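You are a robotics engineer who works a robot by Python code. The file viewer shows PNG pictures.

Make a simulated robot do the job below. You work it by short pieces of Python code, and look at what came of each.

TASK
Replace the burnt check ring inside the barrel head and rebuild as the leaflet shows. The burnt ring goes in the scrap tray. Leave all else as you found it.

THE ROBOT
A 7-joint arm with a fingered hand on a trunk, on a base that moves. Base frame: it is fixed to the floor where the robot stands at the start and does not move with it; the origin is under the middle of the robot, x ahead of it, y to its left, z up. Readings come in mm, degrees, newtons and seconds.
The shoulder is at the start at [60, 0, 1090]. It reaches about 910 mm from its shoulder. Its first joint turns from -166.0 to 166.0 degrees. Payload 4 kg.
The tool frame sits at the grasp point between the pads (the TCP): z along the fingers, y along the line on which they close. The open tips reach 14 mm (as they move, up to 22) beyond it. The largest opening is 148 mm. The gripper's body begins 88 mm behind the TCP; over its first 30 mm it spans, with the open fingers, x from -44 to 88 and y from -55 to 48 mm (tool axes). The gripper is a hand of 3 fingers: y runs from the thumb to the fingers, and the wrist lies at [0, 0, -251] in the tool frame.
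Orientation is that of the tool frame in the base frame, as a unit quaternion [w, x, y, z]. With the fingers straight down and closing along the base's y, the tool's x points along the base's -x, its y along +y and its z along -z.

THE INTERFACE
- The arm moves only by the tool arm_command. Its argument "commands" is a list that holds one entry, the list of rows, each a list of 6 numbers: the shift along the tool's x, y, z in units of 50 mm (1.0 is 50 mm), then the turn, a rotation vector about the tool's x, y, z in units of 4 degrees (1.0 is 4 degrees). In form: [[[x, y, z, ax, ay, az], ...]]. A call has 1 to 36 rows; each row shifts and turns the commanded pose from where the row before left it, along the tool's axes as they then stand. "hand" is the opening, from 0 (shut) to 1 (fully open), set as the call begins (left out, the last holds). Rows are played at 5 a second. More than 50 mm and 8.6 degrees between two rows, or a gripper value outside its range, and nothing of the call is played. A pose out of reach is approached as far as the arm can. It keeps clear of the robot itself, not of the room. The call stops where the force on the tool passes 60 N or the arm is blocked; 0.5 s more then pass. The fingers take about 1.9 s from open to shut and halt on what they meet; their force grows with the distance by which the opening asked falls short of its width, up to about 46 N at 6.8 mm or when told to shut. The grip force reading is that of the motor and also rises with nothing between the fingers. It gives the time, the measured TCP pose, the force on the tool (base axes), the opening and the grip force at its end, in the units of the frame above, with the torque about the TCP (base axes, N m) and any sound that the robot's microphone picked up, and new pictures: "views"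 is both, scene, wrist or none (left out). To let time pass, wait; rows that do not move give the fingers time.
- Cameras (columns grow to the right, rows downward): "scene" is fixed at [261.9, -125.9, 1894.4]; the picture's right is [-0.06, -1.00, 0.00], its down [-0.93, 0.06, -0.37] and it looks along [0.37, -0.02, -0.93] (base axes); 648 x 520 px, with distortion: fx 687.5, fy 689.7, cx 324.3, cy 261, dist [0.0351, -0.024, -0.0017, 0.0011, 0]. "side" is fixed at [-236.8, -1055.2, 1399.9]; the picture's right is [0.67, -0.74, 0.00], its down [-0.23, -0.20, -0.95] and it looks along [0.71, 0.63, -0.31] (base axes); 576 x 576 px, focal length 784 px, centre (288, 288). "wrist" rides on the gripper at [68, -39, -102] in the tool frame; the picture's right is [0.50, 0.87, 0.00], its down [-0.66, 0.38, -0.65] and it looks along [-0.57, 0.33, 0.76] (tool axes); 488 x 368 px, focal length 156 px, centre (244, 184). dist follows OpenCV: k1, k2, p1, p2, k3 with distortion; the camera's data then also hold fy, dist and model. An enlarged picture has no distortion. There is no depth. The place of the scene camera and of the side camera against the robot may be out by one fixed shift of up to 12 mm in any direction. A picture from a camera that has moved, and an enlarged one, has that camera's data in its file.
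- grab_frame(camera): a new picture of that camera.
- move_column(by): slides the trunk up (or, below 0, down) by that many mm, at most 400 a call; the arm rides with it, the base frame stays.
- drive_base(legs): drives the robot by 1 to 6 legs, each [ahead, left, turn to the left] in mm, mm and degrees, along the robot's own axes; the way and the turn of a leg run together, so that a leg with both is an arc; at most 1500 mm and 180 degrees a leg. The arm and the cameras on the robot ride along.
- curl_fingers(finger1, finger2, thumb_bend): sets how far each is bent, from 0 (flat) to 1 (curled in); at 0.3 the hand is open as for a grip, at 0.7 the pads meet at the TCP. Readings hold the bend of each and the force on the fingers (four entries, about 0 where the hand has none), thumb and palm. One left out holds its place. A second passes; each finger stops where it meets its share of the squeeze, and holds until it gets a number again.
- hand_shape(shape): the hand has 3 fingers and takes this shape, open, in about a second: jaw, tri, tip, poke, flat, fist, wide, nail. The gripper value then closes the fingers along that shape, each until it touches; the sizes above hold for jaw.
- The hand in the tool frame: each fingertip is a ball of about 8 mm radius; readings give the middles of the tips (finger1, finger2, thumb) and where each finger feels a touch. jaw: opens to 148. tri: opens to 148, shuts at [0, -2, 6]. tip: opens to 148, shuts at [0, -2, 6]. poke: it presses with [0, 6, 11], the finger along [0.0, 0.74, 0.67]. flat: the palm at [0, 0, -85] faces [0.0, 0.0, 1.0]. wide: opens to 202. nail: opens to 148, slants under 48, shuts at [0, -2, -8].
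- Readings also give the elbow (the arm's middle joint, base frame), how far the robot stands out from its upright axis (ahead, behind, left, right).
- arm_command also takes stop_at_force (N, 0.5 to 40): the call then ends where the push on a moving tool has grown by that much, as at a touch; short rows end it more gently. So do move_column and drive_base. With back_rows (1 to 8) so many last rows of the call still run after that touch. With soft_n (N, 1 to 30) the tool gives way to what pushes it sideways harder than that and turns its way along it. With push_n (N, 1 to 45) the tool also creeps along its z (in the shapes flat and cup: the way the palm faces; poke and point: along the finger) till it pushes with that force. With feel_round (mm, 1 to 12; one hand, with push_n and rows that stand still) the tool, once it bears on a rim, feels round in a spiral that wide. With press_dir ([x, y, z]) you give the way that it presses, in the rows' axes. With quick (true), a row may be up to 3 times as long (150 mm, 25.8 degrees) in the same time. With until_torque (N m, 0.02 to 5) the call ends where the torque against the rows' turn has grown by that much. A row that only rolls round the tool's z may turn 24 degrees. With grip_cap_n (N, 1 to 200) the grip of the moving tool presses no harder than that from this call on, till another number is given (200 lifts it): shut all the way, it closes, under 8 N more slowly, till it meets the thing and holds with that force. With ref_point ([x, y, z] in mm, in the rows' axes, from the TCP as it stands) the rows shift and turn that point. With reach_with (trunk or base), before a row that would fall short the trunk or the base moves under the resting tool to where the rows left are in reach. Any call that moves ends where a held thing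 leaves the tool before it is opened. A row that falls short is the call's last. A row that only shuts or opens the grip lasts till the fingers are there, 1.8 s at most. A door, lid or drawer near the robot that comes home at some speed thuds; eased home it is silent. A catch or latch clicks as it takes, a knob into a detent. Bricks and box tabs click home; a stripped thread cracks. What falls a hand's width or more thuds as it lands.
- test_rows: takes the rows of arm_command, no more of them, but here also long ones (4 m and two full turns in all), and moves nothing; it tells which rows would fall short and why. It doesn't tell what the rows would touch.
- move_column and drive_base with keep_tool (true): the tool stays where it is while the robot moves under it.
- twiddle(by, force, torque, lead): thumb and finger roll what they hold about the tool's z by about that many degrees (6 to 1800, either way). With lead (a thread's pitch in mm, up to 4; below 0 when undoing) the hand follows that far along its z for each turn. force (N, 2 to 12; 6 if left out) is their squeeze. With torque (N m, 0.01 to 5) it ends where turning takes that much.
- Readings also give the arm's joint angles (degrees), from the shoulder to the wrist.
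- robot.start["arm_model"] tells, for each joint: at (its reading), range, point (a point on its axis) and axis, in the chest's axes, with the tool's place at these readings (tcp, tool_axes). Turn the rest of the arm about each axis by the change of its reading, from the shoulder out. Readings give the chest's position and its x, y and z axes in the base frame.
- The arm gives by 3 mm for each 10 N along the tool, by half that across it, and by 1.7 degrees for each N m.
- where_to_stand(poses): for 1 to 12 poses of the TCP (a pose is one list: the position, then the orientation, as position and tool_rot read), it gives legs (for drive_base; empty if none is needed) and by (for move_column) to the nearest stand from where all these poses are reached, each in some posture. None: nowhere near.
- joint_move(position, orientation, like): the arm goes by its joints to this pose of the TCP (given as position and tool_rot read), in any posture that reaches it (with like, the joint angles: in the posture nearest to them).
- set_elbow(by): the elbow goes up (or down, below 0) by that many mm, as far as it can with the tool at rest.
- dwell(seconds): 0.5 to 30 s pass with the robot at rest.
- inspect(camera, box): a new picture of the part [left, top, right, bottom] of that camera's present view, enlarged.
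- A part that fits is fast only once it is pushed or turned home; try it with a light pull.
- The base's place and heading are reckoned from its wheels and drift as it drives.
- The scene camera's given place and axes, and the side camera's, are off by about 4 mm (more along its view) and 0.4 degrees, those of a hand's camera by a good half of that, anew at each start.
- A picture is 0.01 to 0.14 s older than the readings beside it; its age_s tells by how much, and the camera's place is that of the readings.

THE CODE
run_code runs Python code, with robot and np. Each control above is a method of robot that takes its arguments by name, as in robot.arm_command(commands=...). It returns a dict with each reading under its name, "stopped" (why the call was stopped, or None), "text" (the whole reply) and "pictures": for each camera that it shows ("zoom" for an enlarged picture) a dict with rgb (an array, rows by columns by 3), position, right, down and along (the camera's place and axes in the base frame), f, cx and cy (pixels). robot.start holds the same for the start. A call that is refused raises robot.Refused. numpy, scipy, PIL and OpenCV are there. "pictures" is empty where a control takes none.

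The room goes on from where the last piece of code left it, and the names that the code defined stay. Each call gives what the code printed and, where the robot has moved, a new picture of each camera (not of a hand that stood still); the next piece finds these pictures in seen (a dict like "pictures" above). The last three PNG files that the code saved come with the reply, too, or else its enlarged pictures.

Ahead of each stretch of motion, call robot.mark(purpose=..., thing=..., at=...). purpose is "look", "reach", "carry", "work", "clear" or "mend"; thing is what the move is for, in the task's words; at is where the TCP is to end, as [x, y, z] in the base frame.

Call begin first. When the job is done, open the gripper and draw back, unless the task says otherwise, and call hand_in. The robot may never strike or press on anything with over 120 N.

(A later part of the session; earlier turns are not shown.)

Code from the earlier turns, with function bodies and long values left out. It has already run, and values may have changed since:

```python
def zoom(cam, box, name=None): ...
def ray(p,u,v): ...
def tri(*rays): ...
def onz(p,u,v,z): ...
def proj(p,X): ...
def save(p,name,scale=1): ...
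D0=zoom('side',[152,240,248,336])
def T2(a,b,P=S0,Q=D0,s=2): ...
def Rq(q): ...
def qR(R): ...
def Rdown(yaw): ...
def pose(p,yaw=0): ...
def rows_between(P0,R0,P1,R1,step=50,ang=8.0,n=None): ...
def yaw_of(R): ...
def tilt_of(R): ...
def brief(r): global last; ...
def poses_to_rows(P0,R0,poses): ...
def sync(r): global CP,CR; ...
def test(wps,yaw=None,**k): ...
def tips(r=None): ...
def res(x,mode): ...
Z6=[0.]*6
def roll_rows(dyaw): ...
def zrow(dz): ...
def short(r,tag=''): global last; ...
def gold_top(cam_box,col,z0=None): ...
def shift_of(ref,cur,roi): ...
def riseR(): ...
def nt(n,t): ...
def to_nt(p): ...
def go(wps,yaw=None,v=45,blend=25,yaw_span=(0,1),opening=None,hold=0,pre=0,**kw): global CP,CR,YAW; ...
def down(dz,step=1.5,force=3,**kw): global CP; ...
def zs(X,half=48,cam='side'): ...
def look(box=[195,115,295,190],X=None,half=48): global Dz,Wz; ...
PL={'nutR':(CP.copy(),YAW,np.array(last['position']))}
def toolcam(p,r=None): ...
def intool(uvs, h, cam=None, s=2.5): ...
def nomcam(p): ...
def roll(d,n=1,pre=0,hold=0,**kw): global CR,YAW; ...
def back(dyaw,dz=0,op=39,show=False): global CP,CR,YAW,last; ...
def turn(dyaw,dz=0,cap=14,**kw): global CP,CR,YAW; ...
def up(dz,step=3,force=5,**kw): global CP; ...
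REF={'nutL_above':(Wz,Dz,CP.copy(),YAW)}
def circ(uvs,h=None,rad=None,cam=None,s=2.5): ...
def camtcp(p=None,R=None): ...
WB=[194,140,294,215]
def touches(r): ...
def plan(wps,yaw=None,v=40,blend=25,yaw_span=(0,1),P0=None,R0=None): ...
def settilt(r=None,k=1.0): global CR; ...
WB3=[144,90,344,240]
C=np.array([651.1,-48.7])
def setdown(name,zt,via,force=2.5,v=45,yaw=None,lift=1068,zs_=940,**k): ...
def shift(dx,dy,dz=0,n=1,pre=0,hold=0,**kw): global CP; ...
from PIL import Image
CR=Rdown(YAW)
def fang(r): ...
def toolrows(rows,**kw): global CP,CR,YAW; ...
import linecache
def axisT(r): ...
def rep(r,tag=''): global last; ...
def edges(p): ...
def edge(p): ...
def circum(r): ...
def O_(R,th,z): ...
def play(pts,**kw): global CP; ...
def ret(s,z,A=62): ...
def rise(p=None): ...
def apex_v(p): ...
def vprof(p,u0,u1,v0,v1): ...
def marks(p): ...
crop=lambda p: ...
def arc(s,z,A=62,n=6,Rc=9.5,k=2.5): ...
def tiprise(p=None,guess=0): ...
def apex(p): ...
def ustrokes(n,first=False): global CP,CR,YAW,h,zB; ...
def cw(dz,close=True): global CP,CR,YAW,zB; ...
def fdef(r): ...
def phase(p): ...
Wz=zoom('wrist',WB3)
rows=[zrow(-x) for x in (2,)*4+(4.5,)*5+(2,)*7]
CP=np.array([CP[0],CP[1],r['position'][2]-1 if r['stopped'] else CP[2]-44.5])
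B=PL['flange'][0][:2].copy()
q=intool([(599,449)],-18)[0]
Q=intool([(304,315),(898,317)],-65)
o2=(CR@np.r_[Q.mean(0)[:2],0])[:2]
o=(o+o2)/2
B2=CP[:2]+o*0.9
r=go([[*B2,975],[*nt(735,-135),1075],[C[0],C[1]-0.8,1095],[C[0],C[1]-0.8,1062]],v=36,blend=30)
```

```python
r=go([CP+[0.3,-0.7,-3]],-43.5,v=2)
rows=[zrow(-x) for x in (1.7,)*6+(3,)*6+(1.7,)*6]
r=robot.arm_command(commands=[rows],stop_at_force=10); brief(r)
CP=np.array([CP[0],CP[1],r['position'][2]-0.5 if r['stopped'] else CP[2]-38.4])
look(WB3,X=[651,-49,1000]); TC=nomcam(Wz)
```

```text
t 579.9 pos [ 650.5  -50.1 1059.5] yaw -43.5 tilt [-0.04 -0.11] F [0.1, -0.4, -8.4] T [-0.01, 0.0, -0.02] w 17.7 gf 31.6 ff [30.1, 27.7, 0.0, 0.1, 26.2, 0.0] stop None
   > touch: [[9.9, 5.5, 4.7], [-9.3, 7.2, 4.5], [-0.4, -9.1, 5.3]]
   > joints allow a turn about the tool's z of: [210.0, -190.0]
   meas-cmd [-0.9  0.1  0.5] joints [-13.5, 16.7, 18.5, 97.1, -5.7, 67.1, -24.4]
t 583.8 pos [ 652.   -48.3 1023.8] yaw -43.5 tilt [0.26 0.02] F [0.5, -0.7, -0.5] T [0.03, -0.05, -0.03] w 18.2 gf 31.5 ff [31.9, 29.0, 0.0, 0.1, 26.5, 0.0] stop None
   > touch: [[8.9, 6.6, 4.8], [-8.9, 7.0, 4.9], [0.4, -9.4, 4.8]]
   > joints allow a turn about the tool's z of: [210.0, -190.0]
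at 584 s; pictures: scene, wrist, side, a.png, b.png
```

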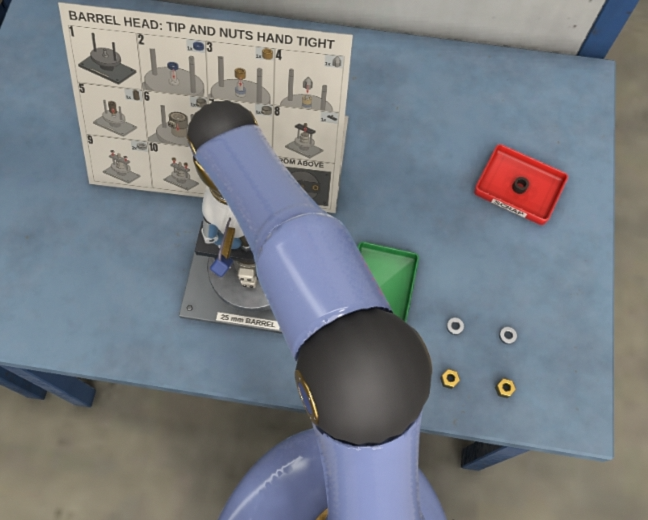

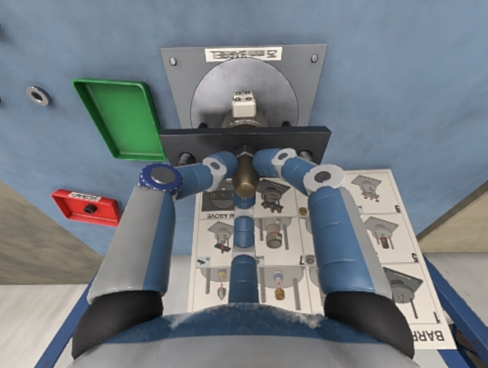

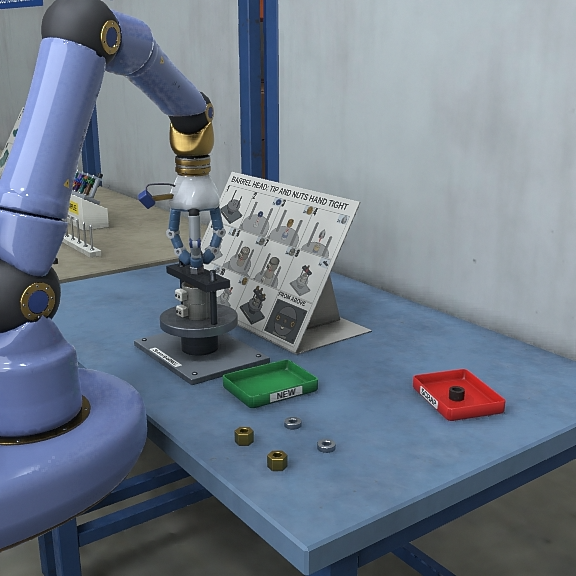

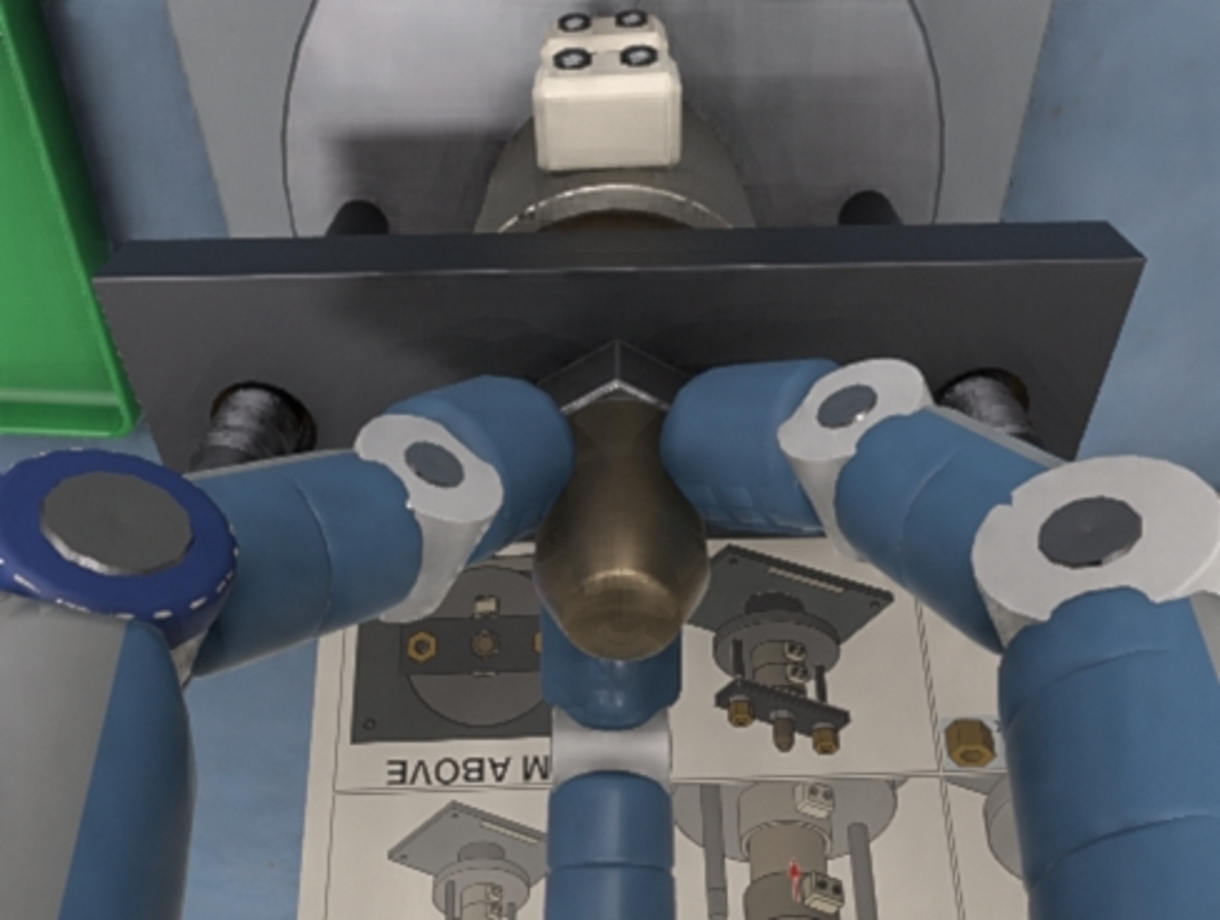

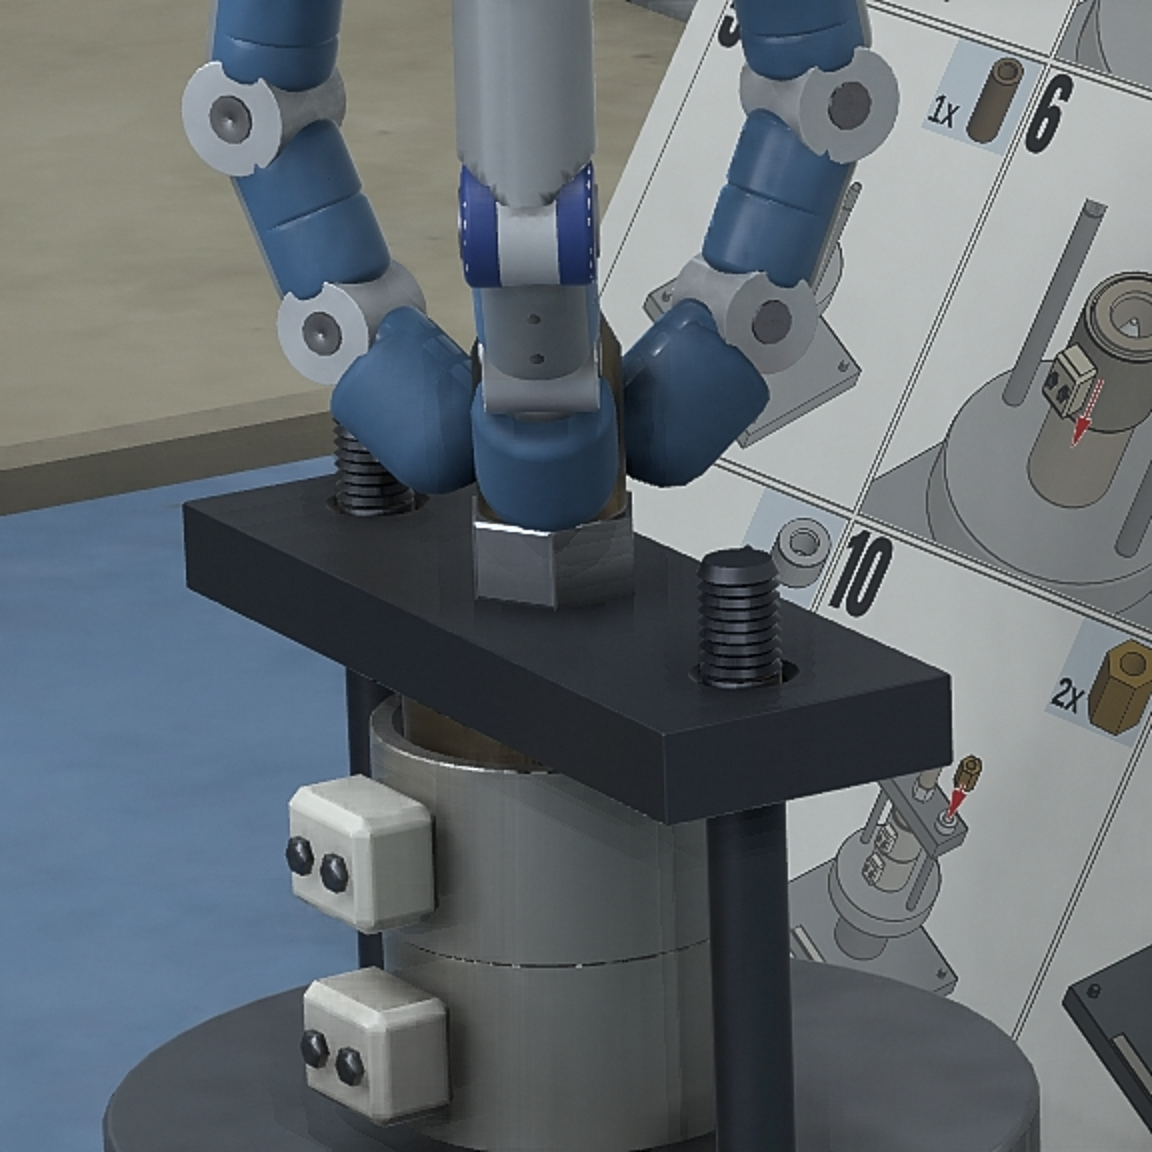

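```python
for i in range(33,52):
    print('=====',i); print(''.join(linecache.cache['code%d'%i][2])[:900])
print(PL['washL'],PL['washR'],[ (k,REF[k][2:]) for k in REF if 'wash' in k or 'nut' in k])
save(REF['washR_above'][0],'a.png',2); save(REF['washR_above'][1],'b.png',1.5); save(REF['washL_above'][1],'c.png',1.5)
```

```text
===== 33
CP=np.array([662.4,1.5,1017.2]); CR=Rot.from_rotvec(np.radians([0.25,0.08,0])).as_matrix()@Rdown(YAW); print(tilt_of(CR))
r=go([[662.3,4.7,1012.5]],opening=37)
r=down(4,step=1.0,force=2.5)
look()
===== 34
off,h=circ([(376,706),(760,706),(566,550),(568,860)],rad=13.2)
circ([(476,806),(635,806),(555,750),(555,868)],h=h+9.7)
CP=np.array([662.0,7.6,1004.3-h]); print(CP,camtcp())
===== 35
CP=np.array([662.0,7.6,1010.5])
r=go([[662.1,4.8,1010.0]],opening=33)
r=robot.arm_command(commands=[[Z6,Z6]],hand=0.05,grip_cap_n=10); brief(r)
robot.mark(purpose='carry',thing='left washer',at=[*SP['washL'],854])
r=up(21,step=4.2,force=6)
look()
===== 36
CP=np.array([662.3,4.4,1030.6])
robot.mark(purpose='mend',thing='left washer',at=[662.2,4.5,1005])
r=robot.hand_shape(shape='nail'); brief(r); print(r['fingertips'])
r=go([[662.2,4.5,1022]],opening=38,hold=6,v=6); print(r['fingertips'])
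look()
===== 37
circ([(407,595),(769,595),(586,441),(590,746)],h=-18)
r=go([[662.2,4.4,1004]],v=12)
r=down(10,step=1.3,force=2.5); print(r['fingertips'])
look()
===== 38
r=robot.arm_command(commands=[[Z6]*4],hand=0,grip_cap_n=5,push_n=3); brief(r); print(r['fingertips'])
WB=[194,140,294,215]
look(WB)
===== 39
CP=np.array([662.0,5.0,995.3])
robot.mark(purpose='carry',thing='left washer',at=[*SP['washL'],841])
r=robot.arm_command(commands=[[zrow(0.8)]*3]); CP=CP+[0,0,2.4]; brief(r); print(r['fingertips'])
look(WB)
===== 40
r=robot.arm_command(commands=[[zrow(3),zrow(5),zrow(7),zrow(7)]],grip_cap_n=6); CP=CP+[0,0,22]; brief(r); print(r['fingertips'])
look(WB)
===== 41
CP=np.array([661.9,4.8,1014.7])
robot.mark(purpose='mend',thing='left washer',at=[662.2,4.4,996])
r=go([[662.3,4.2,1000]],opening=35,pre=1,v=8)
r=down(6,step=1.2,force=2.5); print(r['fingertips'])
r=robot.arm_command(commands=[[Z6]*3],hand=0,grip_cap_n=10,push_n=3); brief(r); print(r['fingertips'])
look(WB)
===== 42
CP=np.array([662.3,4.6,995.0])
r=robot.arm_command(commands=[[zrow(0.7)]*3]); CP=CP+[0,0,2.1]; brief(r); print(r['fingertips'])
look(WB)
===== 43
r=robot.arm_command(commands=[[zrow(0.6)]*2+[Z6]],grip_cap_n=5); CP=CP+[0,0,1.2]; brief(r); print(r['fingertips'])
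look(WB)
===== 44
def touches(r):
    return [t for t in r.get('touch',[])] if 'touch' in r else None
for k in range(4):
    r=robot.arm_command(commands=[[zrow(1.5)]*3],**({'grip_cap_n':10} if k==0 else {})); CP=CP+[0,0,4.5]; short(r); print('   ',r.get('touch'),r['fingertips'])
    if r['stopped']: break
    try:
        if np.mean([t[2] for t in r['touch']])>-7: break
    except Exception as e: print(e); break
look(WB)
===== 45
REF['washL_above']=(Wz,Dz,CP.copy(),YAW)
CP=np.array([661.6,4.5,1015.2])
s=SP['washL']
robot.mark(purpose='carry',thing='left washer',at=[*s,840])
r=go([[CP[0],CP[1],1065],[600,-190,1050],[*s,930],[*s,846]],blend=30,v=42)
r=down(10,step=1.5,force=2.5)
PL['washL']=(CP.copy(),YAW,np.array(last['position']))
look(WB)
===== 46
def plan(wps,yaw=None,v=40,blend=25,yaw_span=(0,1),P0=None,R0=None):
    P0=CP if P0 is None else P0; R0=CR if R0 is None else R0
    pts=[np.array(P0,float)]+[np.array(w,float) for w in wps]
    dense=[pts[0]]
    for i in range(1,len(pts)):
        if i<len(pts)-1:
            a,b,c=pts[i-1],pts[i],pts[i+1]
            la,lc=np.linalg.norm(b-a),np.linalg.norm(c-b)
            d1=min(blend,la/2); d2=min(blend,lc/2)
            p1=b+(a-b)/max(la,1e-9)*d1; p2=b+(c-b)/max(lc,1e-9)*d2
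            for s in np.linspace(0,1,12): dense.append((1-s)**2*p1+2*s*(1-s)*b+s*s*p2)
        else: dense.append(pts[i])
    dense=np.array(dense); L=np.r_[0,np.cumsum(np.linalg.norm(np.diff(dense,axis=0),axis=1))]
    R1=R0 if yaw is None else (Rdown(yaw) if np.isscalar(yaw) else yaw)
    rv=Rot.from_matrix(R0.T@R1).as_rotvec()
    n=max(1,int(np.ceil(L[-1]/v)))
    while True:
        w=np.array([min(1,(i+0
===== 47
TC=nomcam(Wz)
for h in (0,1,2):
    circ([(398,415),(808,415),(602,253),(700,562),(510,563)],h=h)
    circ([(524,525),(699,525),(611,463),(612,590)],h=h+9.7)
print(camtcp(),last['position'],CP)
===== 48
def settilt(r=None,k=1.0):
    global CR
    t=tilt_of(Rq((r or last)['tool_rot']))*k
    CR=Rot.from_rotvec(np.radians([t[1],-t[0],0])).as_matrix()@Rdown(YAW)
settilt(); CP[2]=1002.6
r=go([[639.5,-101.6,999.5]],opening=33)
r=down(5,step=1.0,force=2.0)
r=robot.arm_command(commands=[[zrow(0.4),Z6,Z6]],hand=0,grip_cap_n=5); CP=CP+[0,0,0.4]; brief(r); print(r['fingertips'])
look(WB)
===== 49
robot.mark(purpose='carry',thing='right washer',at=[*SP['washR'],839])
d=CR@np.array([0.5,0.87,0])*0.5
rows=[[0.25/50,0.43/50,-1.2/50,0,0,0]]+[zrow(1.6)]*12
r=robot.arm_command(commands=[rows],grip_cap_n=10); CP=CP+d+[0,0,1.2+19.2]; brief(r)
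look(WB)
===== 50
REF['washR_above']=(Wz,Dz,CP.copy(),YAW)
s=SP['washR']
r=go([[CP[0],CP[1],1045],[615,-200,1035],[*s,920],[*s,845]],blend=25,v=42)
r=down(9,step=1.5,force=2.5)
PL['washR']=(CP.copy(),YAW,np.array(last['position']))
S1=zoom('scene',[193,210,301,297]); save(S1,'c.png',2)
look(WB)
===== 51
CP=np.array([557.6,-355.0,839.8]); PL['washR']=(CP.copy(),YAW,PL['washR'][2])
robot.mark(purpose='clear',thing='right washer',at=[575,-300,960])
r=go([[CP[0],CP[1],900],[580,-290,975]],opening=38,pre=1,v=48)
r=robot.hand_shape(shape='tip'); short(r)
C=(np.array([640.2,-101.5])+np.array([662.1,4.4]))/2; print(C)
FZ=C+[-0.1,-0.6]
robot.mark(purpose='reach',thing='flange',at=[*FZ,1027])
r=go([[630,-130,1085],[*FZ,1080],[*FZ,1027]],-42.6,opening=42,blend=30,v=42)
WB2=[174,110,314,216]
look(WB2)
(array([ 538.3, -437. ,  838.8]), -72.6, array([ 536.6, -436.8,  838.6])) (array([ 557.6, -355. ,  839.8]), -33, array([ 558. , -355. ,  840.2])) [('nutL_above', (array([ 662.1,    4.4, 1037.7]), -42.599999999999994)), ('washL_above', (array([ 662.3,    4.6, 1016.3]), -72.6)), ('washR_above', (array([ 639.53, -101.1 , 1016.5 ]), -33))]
at 584 s; pictures: a.png, b.png, c.png
```

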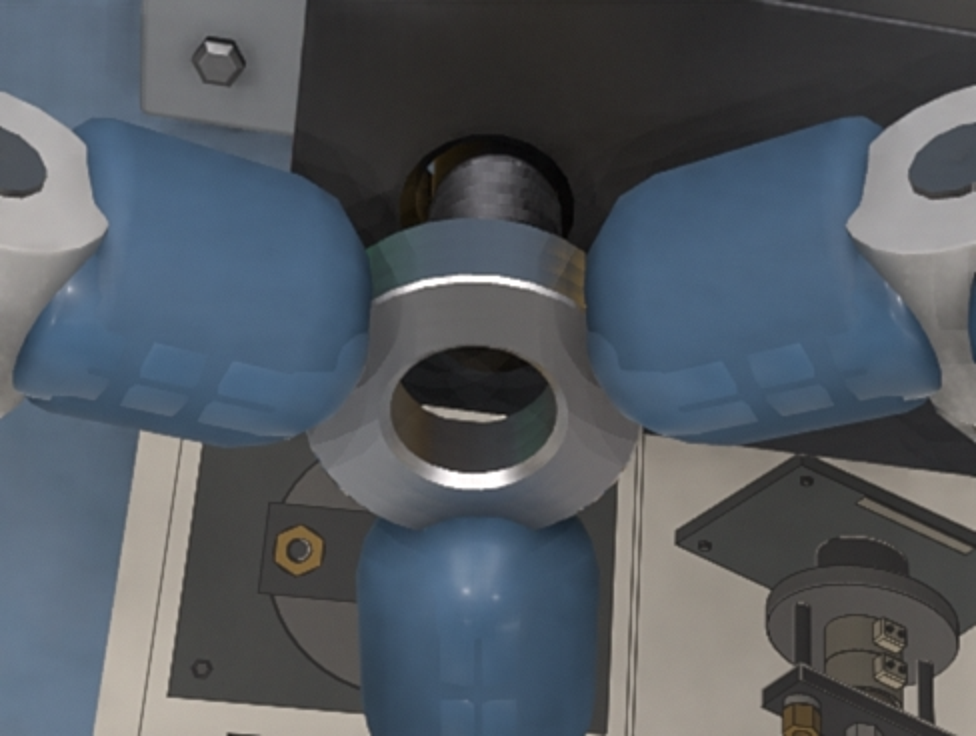

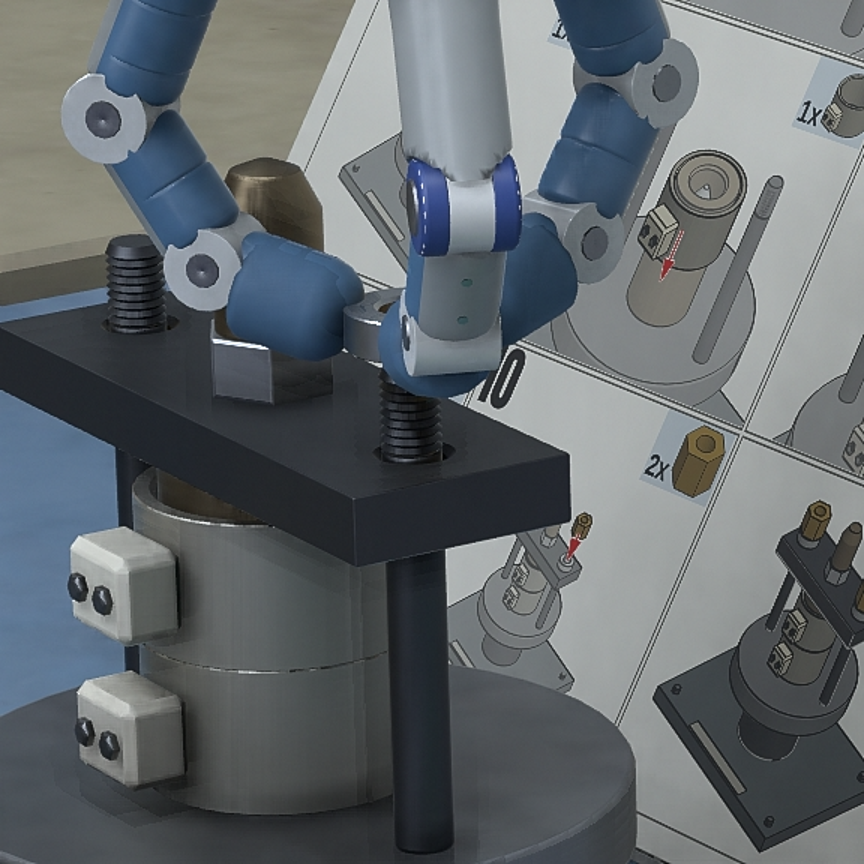

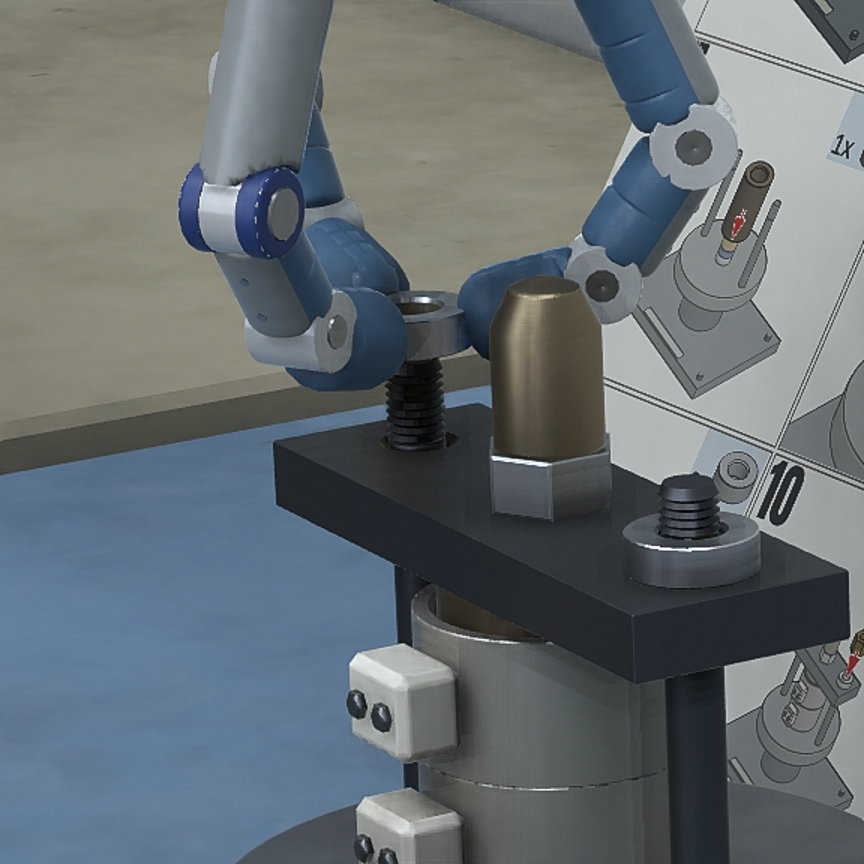

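```python
robot.mark(purpose='clear',thing='flange',at=[*C,1075])
r=robot.arm_command(commands=[[Z6,zrow(2)]],hand=42/148); short(r,'open'); CP=CP+[0,0,2.5]
B=PL['washR'][0][:2].copy()
robot.mark(purpose='reach',thing='right washer',at=[*B,840])
r=go([[*CP[:2],1082],[620,-190,1065],[*B,960],[*B,935]],-33,v=45,blend=25,yaw_span=(0.3,0.9))
r=robot.hand_shape(shape='nail'); short(r)
r=go([[*B,858]],opening=38,v=13,hold=2); print(r['fingertips'])
look(WB,X=[*B,850],half=40); TC=nomcam(Wz)
D6=zoom('side',[152,240,248,336]); Image.fromarray(np.hstack([D0['rgb'],D6['rgb']])).resize((1728,864)).save('c.png')
```

```text
open t 586.1 [ 650.6  -48.4 1023.7] yaw -43.5 F [0.6, 0.2, -0.2] T [0.0, 0.01, -0.02] w 41.8 gf 0.0 ff [0.1, 0.0, 0.0, 0.0, 0.0, 0.1]  
t 589.5 pos [ 558.  -351.8  935.3] yaw -33.2 tilt [ 0.08 -0.14] F [-0.3, 0.5, -0.7] T [-0.01, -0.01, 0.02] w 42.3 gf 0.0 ff [0.0, 0.0, 0.0, 0.0, 0.0, 0.0] stop None
   > joints allow a turn about the tool's z of: [310.0, -140.0]
   meas-cmd [0.4 3.2 0.3] joints [18.3, 16.0, 2.1, 122.7, -0.9, 41.2, -83.8]
 t 590.4 [ 558.  -351.6  935.6] yaw -33.2 F [-0.6, -0.4, -0.4] T [-0.03, 0.0, 0.02] w 139.0 gf 0.0 ff [0.1, 0.0, 0.0, 0.0, 0.0, 0.0]  
t 593.3 pos [ 555.4 -353.2  858.4] yaw -33.1 tilt [ 0.08 -0.14] F [0.4, 0.3, -0.3] T [0.01, 0.02, 0.02] w 37.3 gf 0.2 ff [0.0, 0.0, 0.1, 0.0, 0.0, 0.1] stop None
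   > mean force: [-0.14, -0.3, -0.05]
   > joints allow a turn about the tool's z of: [320.0, -140.0]
   meas-cmd [-2.2  1.8  0.4] joints [18.4, 26.4, 1.9, 125.3, -1.8, 28.2, -83.2]
[[23.0, 13.0, -7.9], [-23.1, 13.0, -9.5], [0.1, -26.8, -8.4]]
at 593 s; pictures: scene, wrist, side, a.png, b.png, c.png
```

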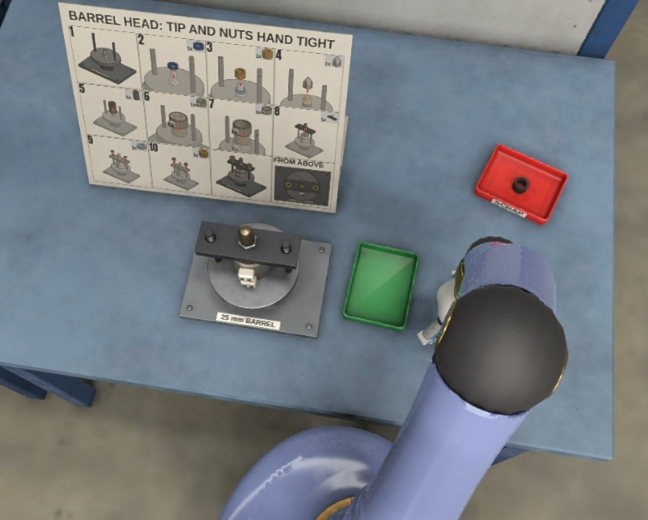

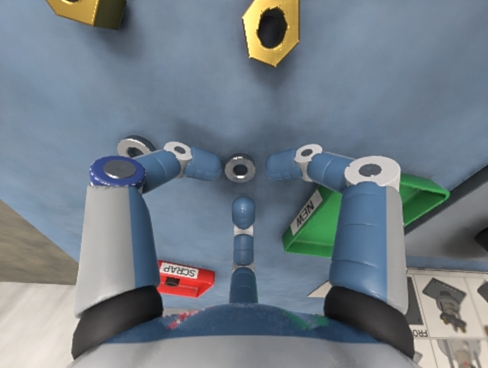

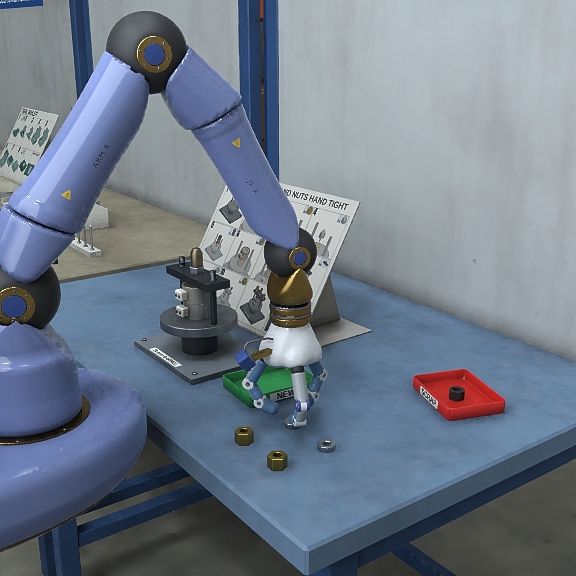

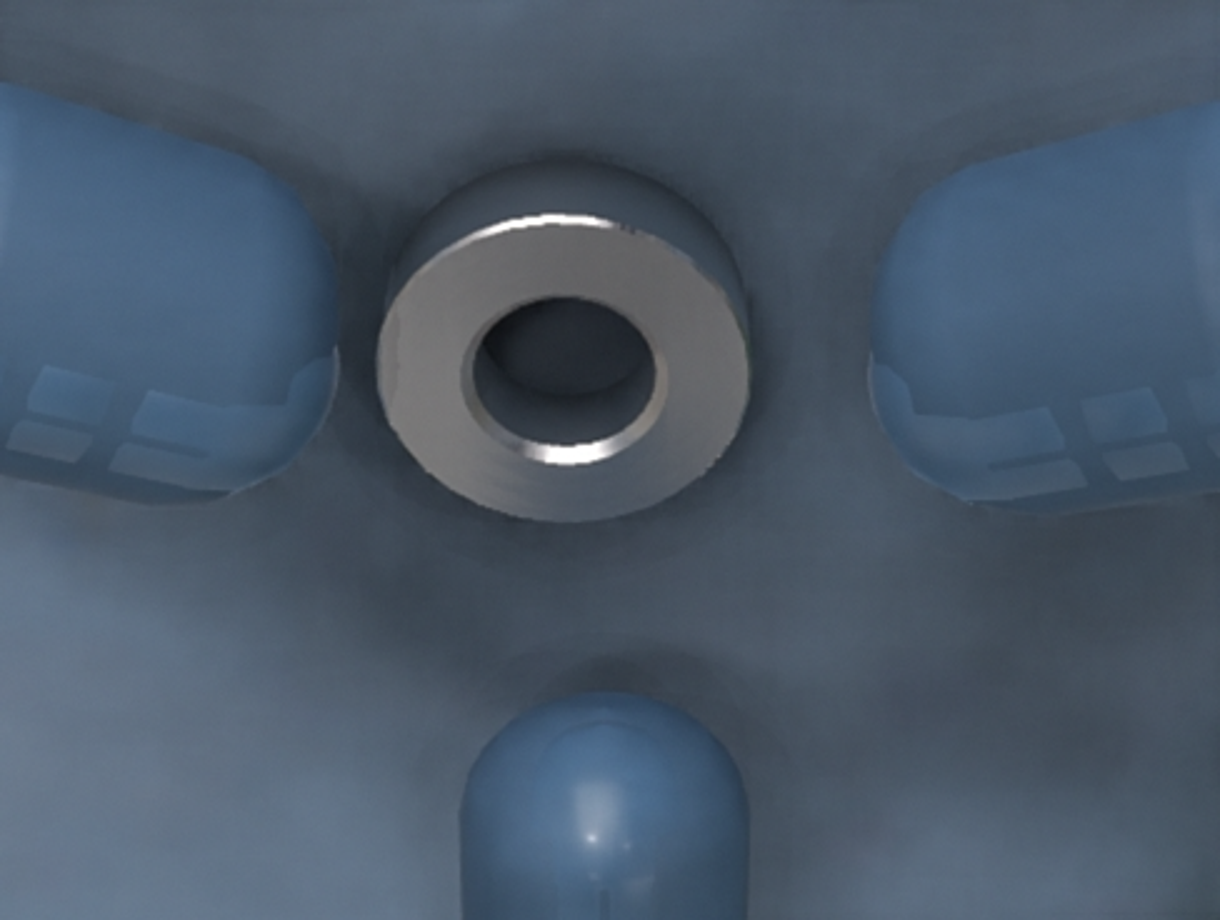

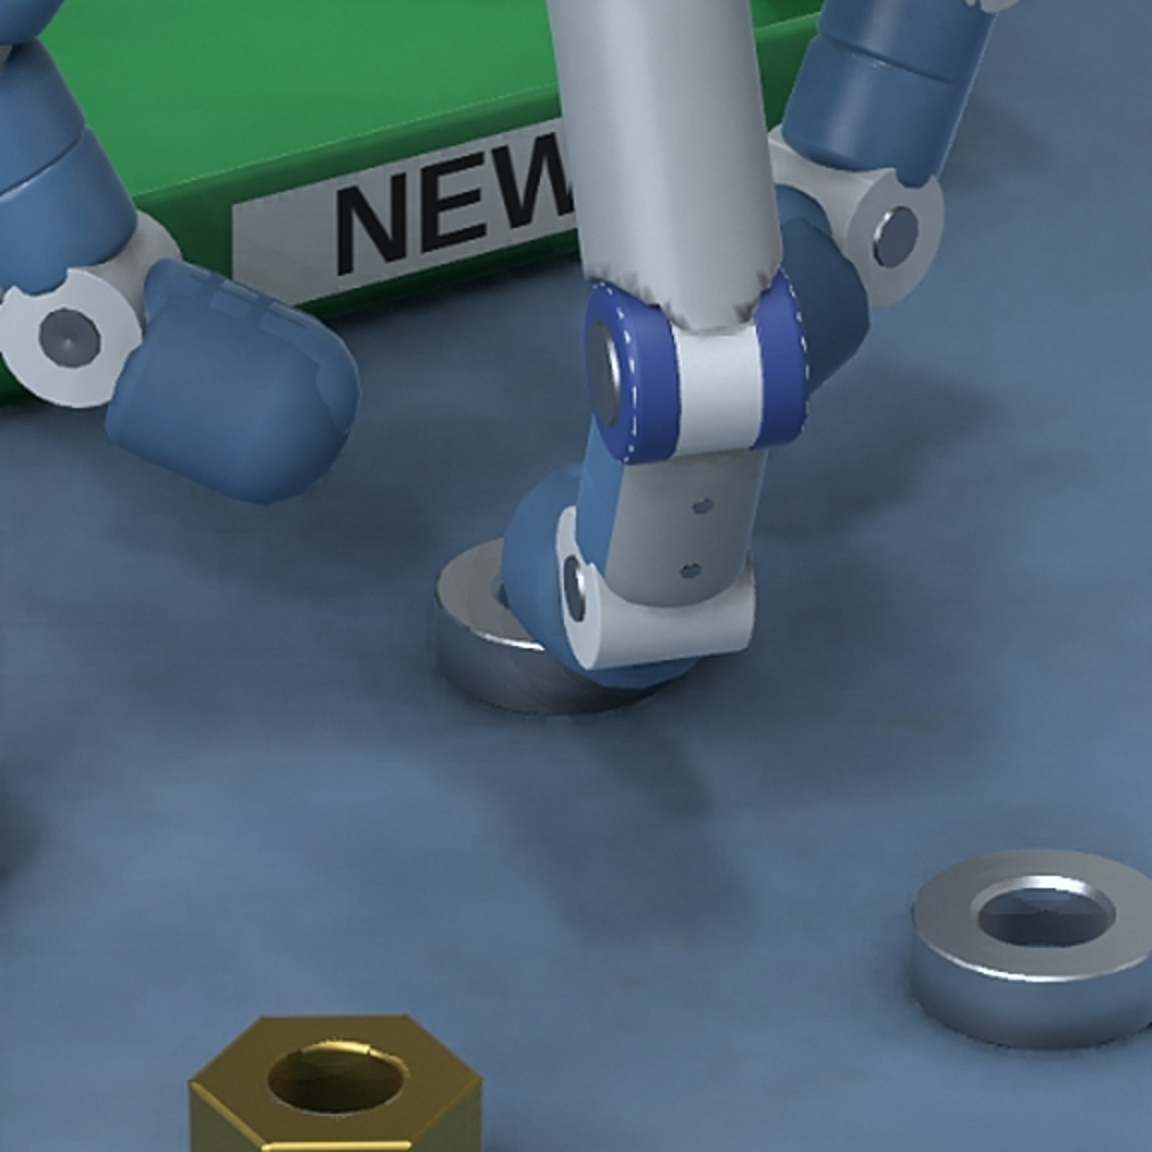

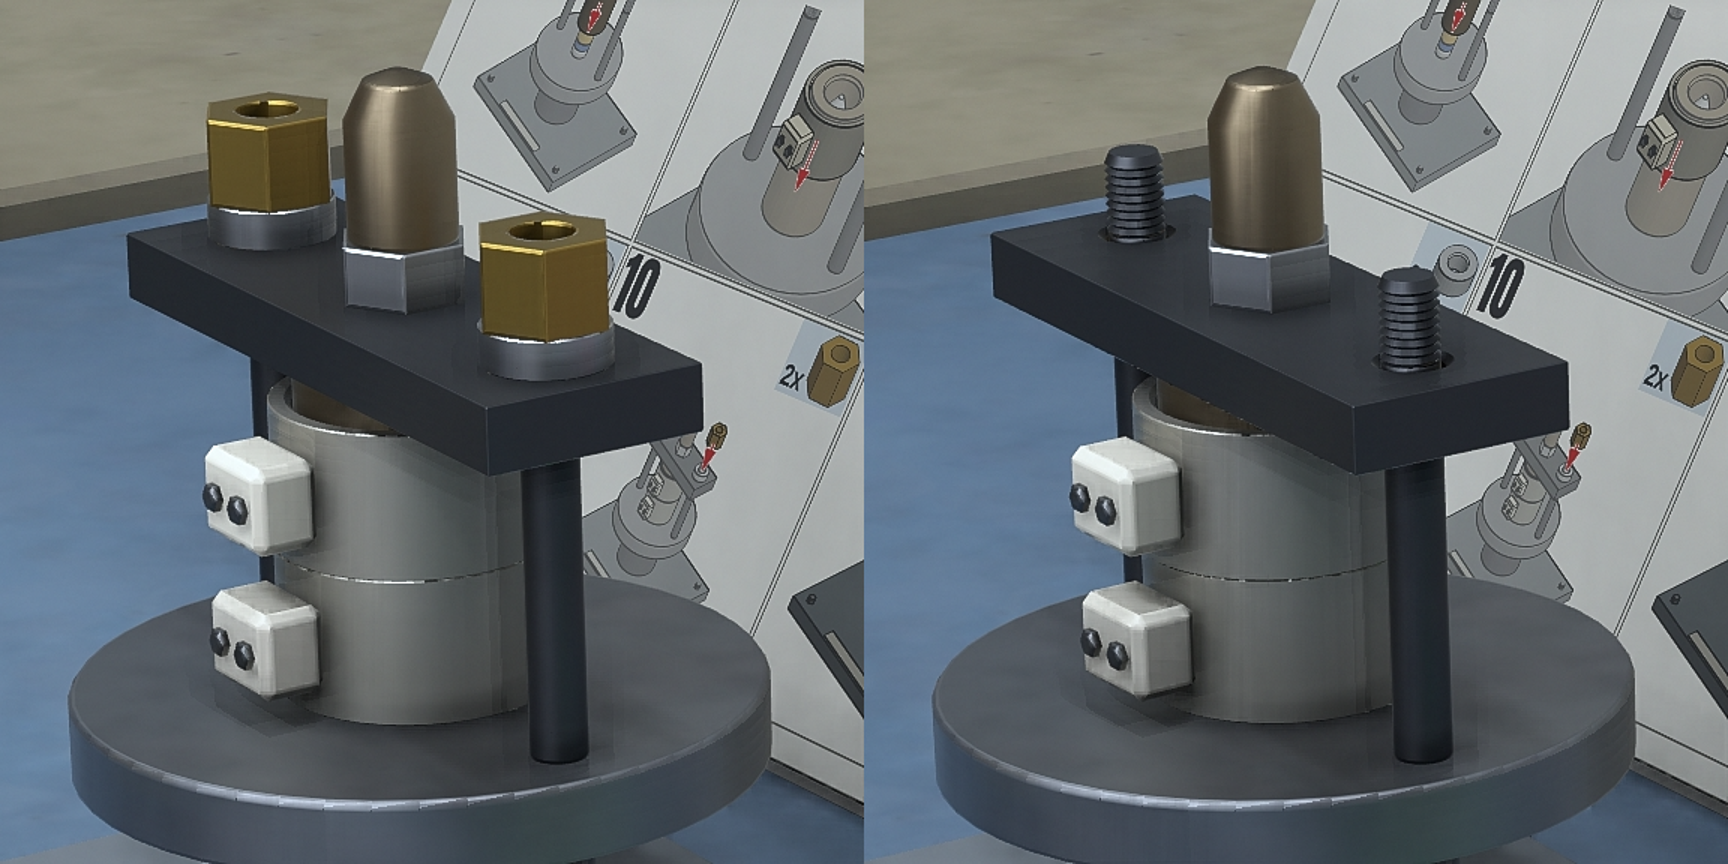

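```python
o,h_=circ([(377,368),(560,212),(751,372),(566,522),(430,475),(700,478),(450,247),(680,252)],rad=13.36)
assert np.linalg.norm(o)<6
B2=CP[:2]+o
r=go([[*B2,850],[*B2,844]],v=6,blend=3,opening=35)
r=down(8,step=1.1,force=2.0)
Wz=zoom('wrist',WB); save(Wz,'c.png',2)
r=robot.arm_command(commands=[[zrow(0.3),Z6,Z6,Z6]],hand=0,grip_cap_n=5); CP=CP+[0,0,0.3]; brief(r); print(r['fingertips'])
robot.mark(purpose='carry',thing='right washer',at=[640.2,-101.5,997])
r=robot.arm_command(commands=[[zrow(1.2),zrow(1.6),zrow(2.5),zrow(4)]],grip_cap_n=10); CP=CP+[0,0,9.3]; brief(r); print(r['fingertips'])
look(WB,X=[*B,850],half=32); TC=nomcam(Wz)
```

```text
tool xy [-3.29 -1.83] h -8.54 base offset [ 1.77 -3.32] rms 0.13
t 594.5 pos [ 558.3 -356.1  844.2] yaw -33.2 tilt [ 0.08 -0.14] F [-0.2, -0.7, 0.2] T [-0.02, 0.03, 0.02] w 33.9 gf 0.1 ff [0.1, 0.1, 0.0, 0.0, 0.0, 0.0] stop None
   > joints allow a turn about the tool's z of: [320.0, -140.0]
   meas-cmd [-1.07  2.22  0.2 ] joints [18.4, 28.9, 1.8, 124.6, -2.0, 26.4, -83.2]
t 596.4 pos [ 557.2 -356.6  839.4] yaw -33.2 tilt [ 0.08 -0.14] F [-1.1, -0.9, 1.1] T [0.0, 0.0, 0.0] w 34.4 gf 0.0 ff [0.3, 0.2, 0.0, 0.0, 0.3, 0.0] stop stopped in row 7: the force on the tool changed by as much as was asked; the commanded pose now lies on the row's line, as far along as the tool got
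   > touch: [[19.2, 7.7, -0.2], -, -]
   > joints allow a turn about the tool's z of: [320.0, -140.0]
   > stopped in row 7: the force on the tool changed by as much as was asked; the commanded pose now lies on the row's line, as far along as the tool got
t 597.6 pos [ 559.2 -357.7  839.6] yaw -33.1 tilt [ 0.08 -0.14] F [0.4, 0.5, -0.4] T [0.03, -0.02, -0.01] w 22.6 gf 5.0 ff [3.6, 2.7, 0.1, 0.1, 3.0, 0.0] stop None
   > mean force: [-0.32, 0.43, 0.34]
   > touch: [[11.3, 5.0, -8.3], [-9.8, 4.9, -8.4], [0.1, -13.3, -9.1]]
   > joints allow a turn about the tool's z of: [320.0, -140.0]
[[16.0, 7.6, -9.2], [-16.6, 8.9, -9.1], [0.5, -18.8, -9.0]]
t 598.9 pos [ 558.3 -356.2  848.9] yaw -33.2 tilt [ 0.08 -0.14] F [-0.2, 0.6, 0.1] T [-0.01, -0.02, 0.01] w 21.3 gf 9.7 ff [7.0, 7.1, 0.0, 0.0, 7.8, 0.0] stop None
   > touch: [[12.1, 5.3, -7.9], [-10.3, 4.1, -7.9], [0.0, -12.8, -8.2]]
   > joints allow a turn about the tool's z of: [320.0, -140.0]
[[16.0, 7.6, -9.2], [-15.4, 7.8, -8.6], [0.5, -18.8, -9.0]]
at 599 s; pictures: scene, wrist, side, c.png, a.png, b.png
```

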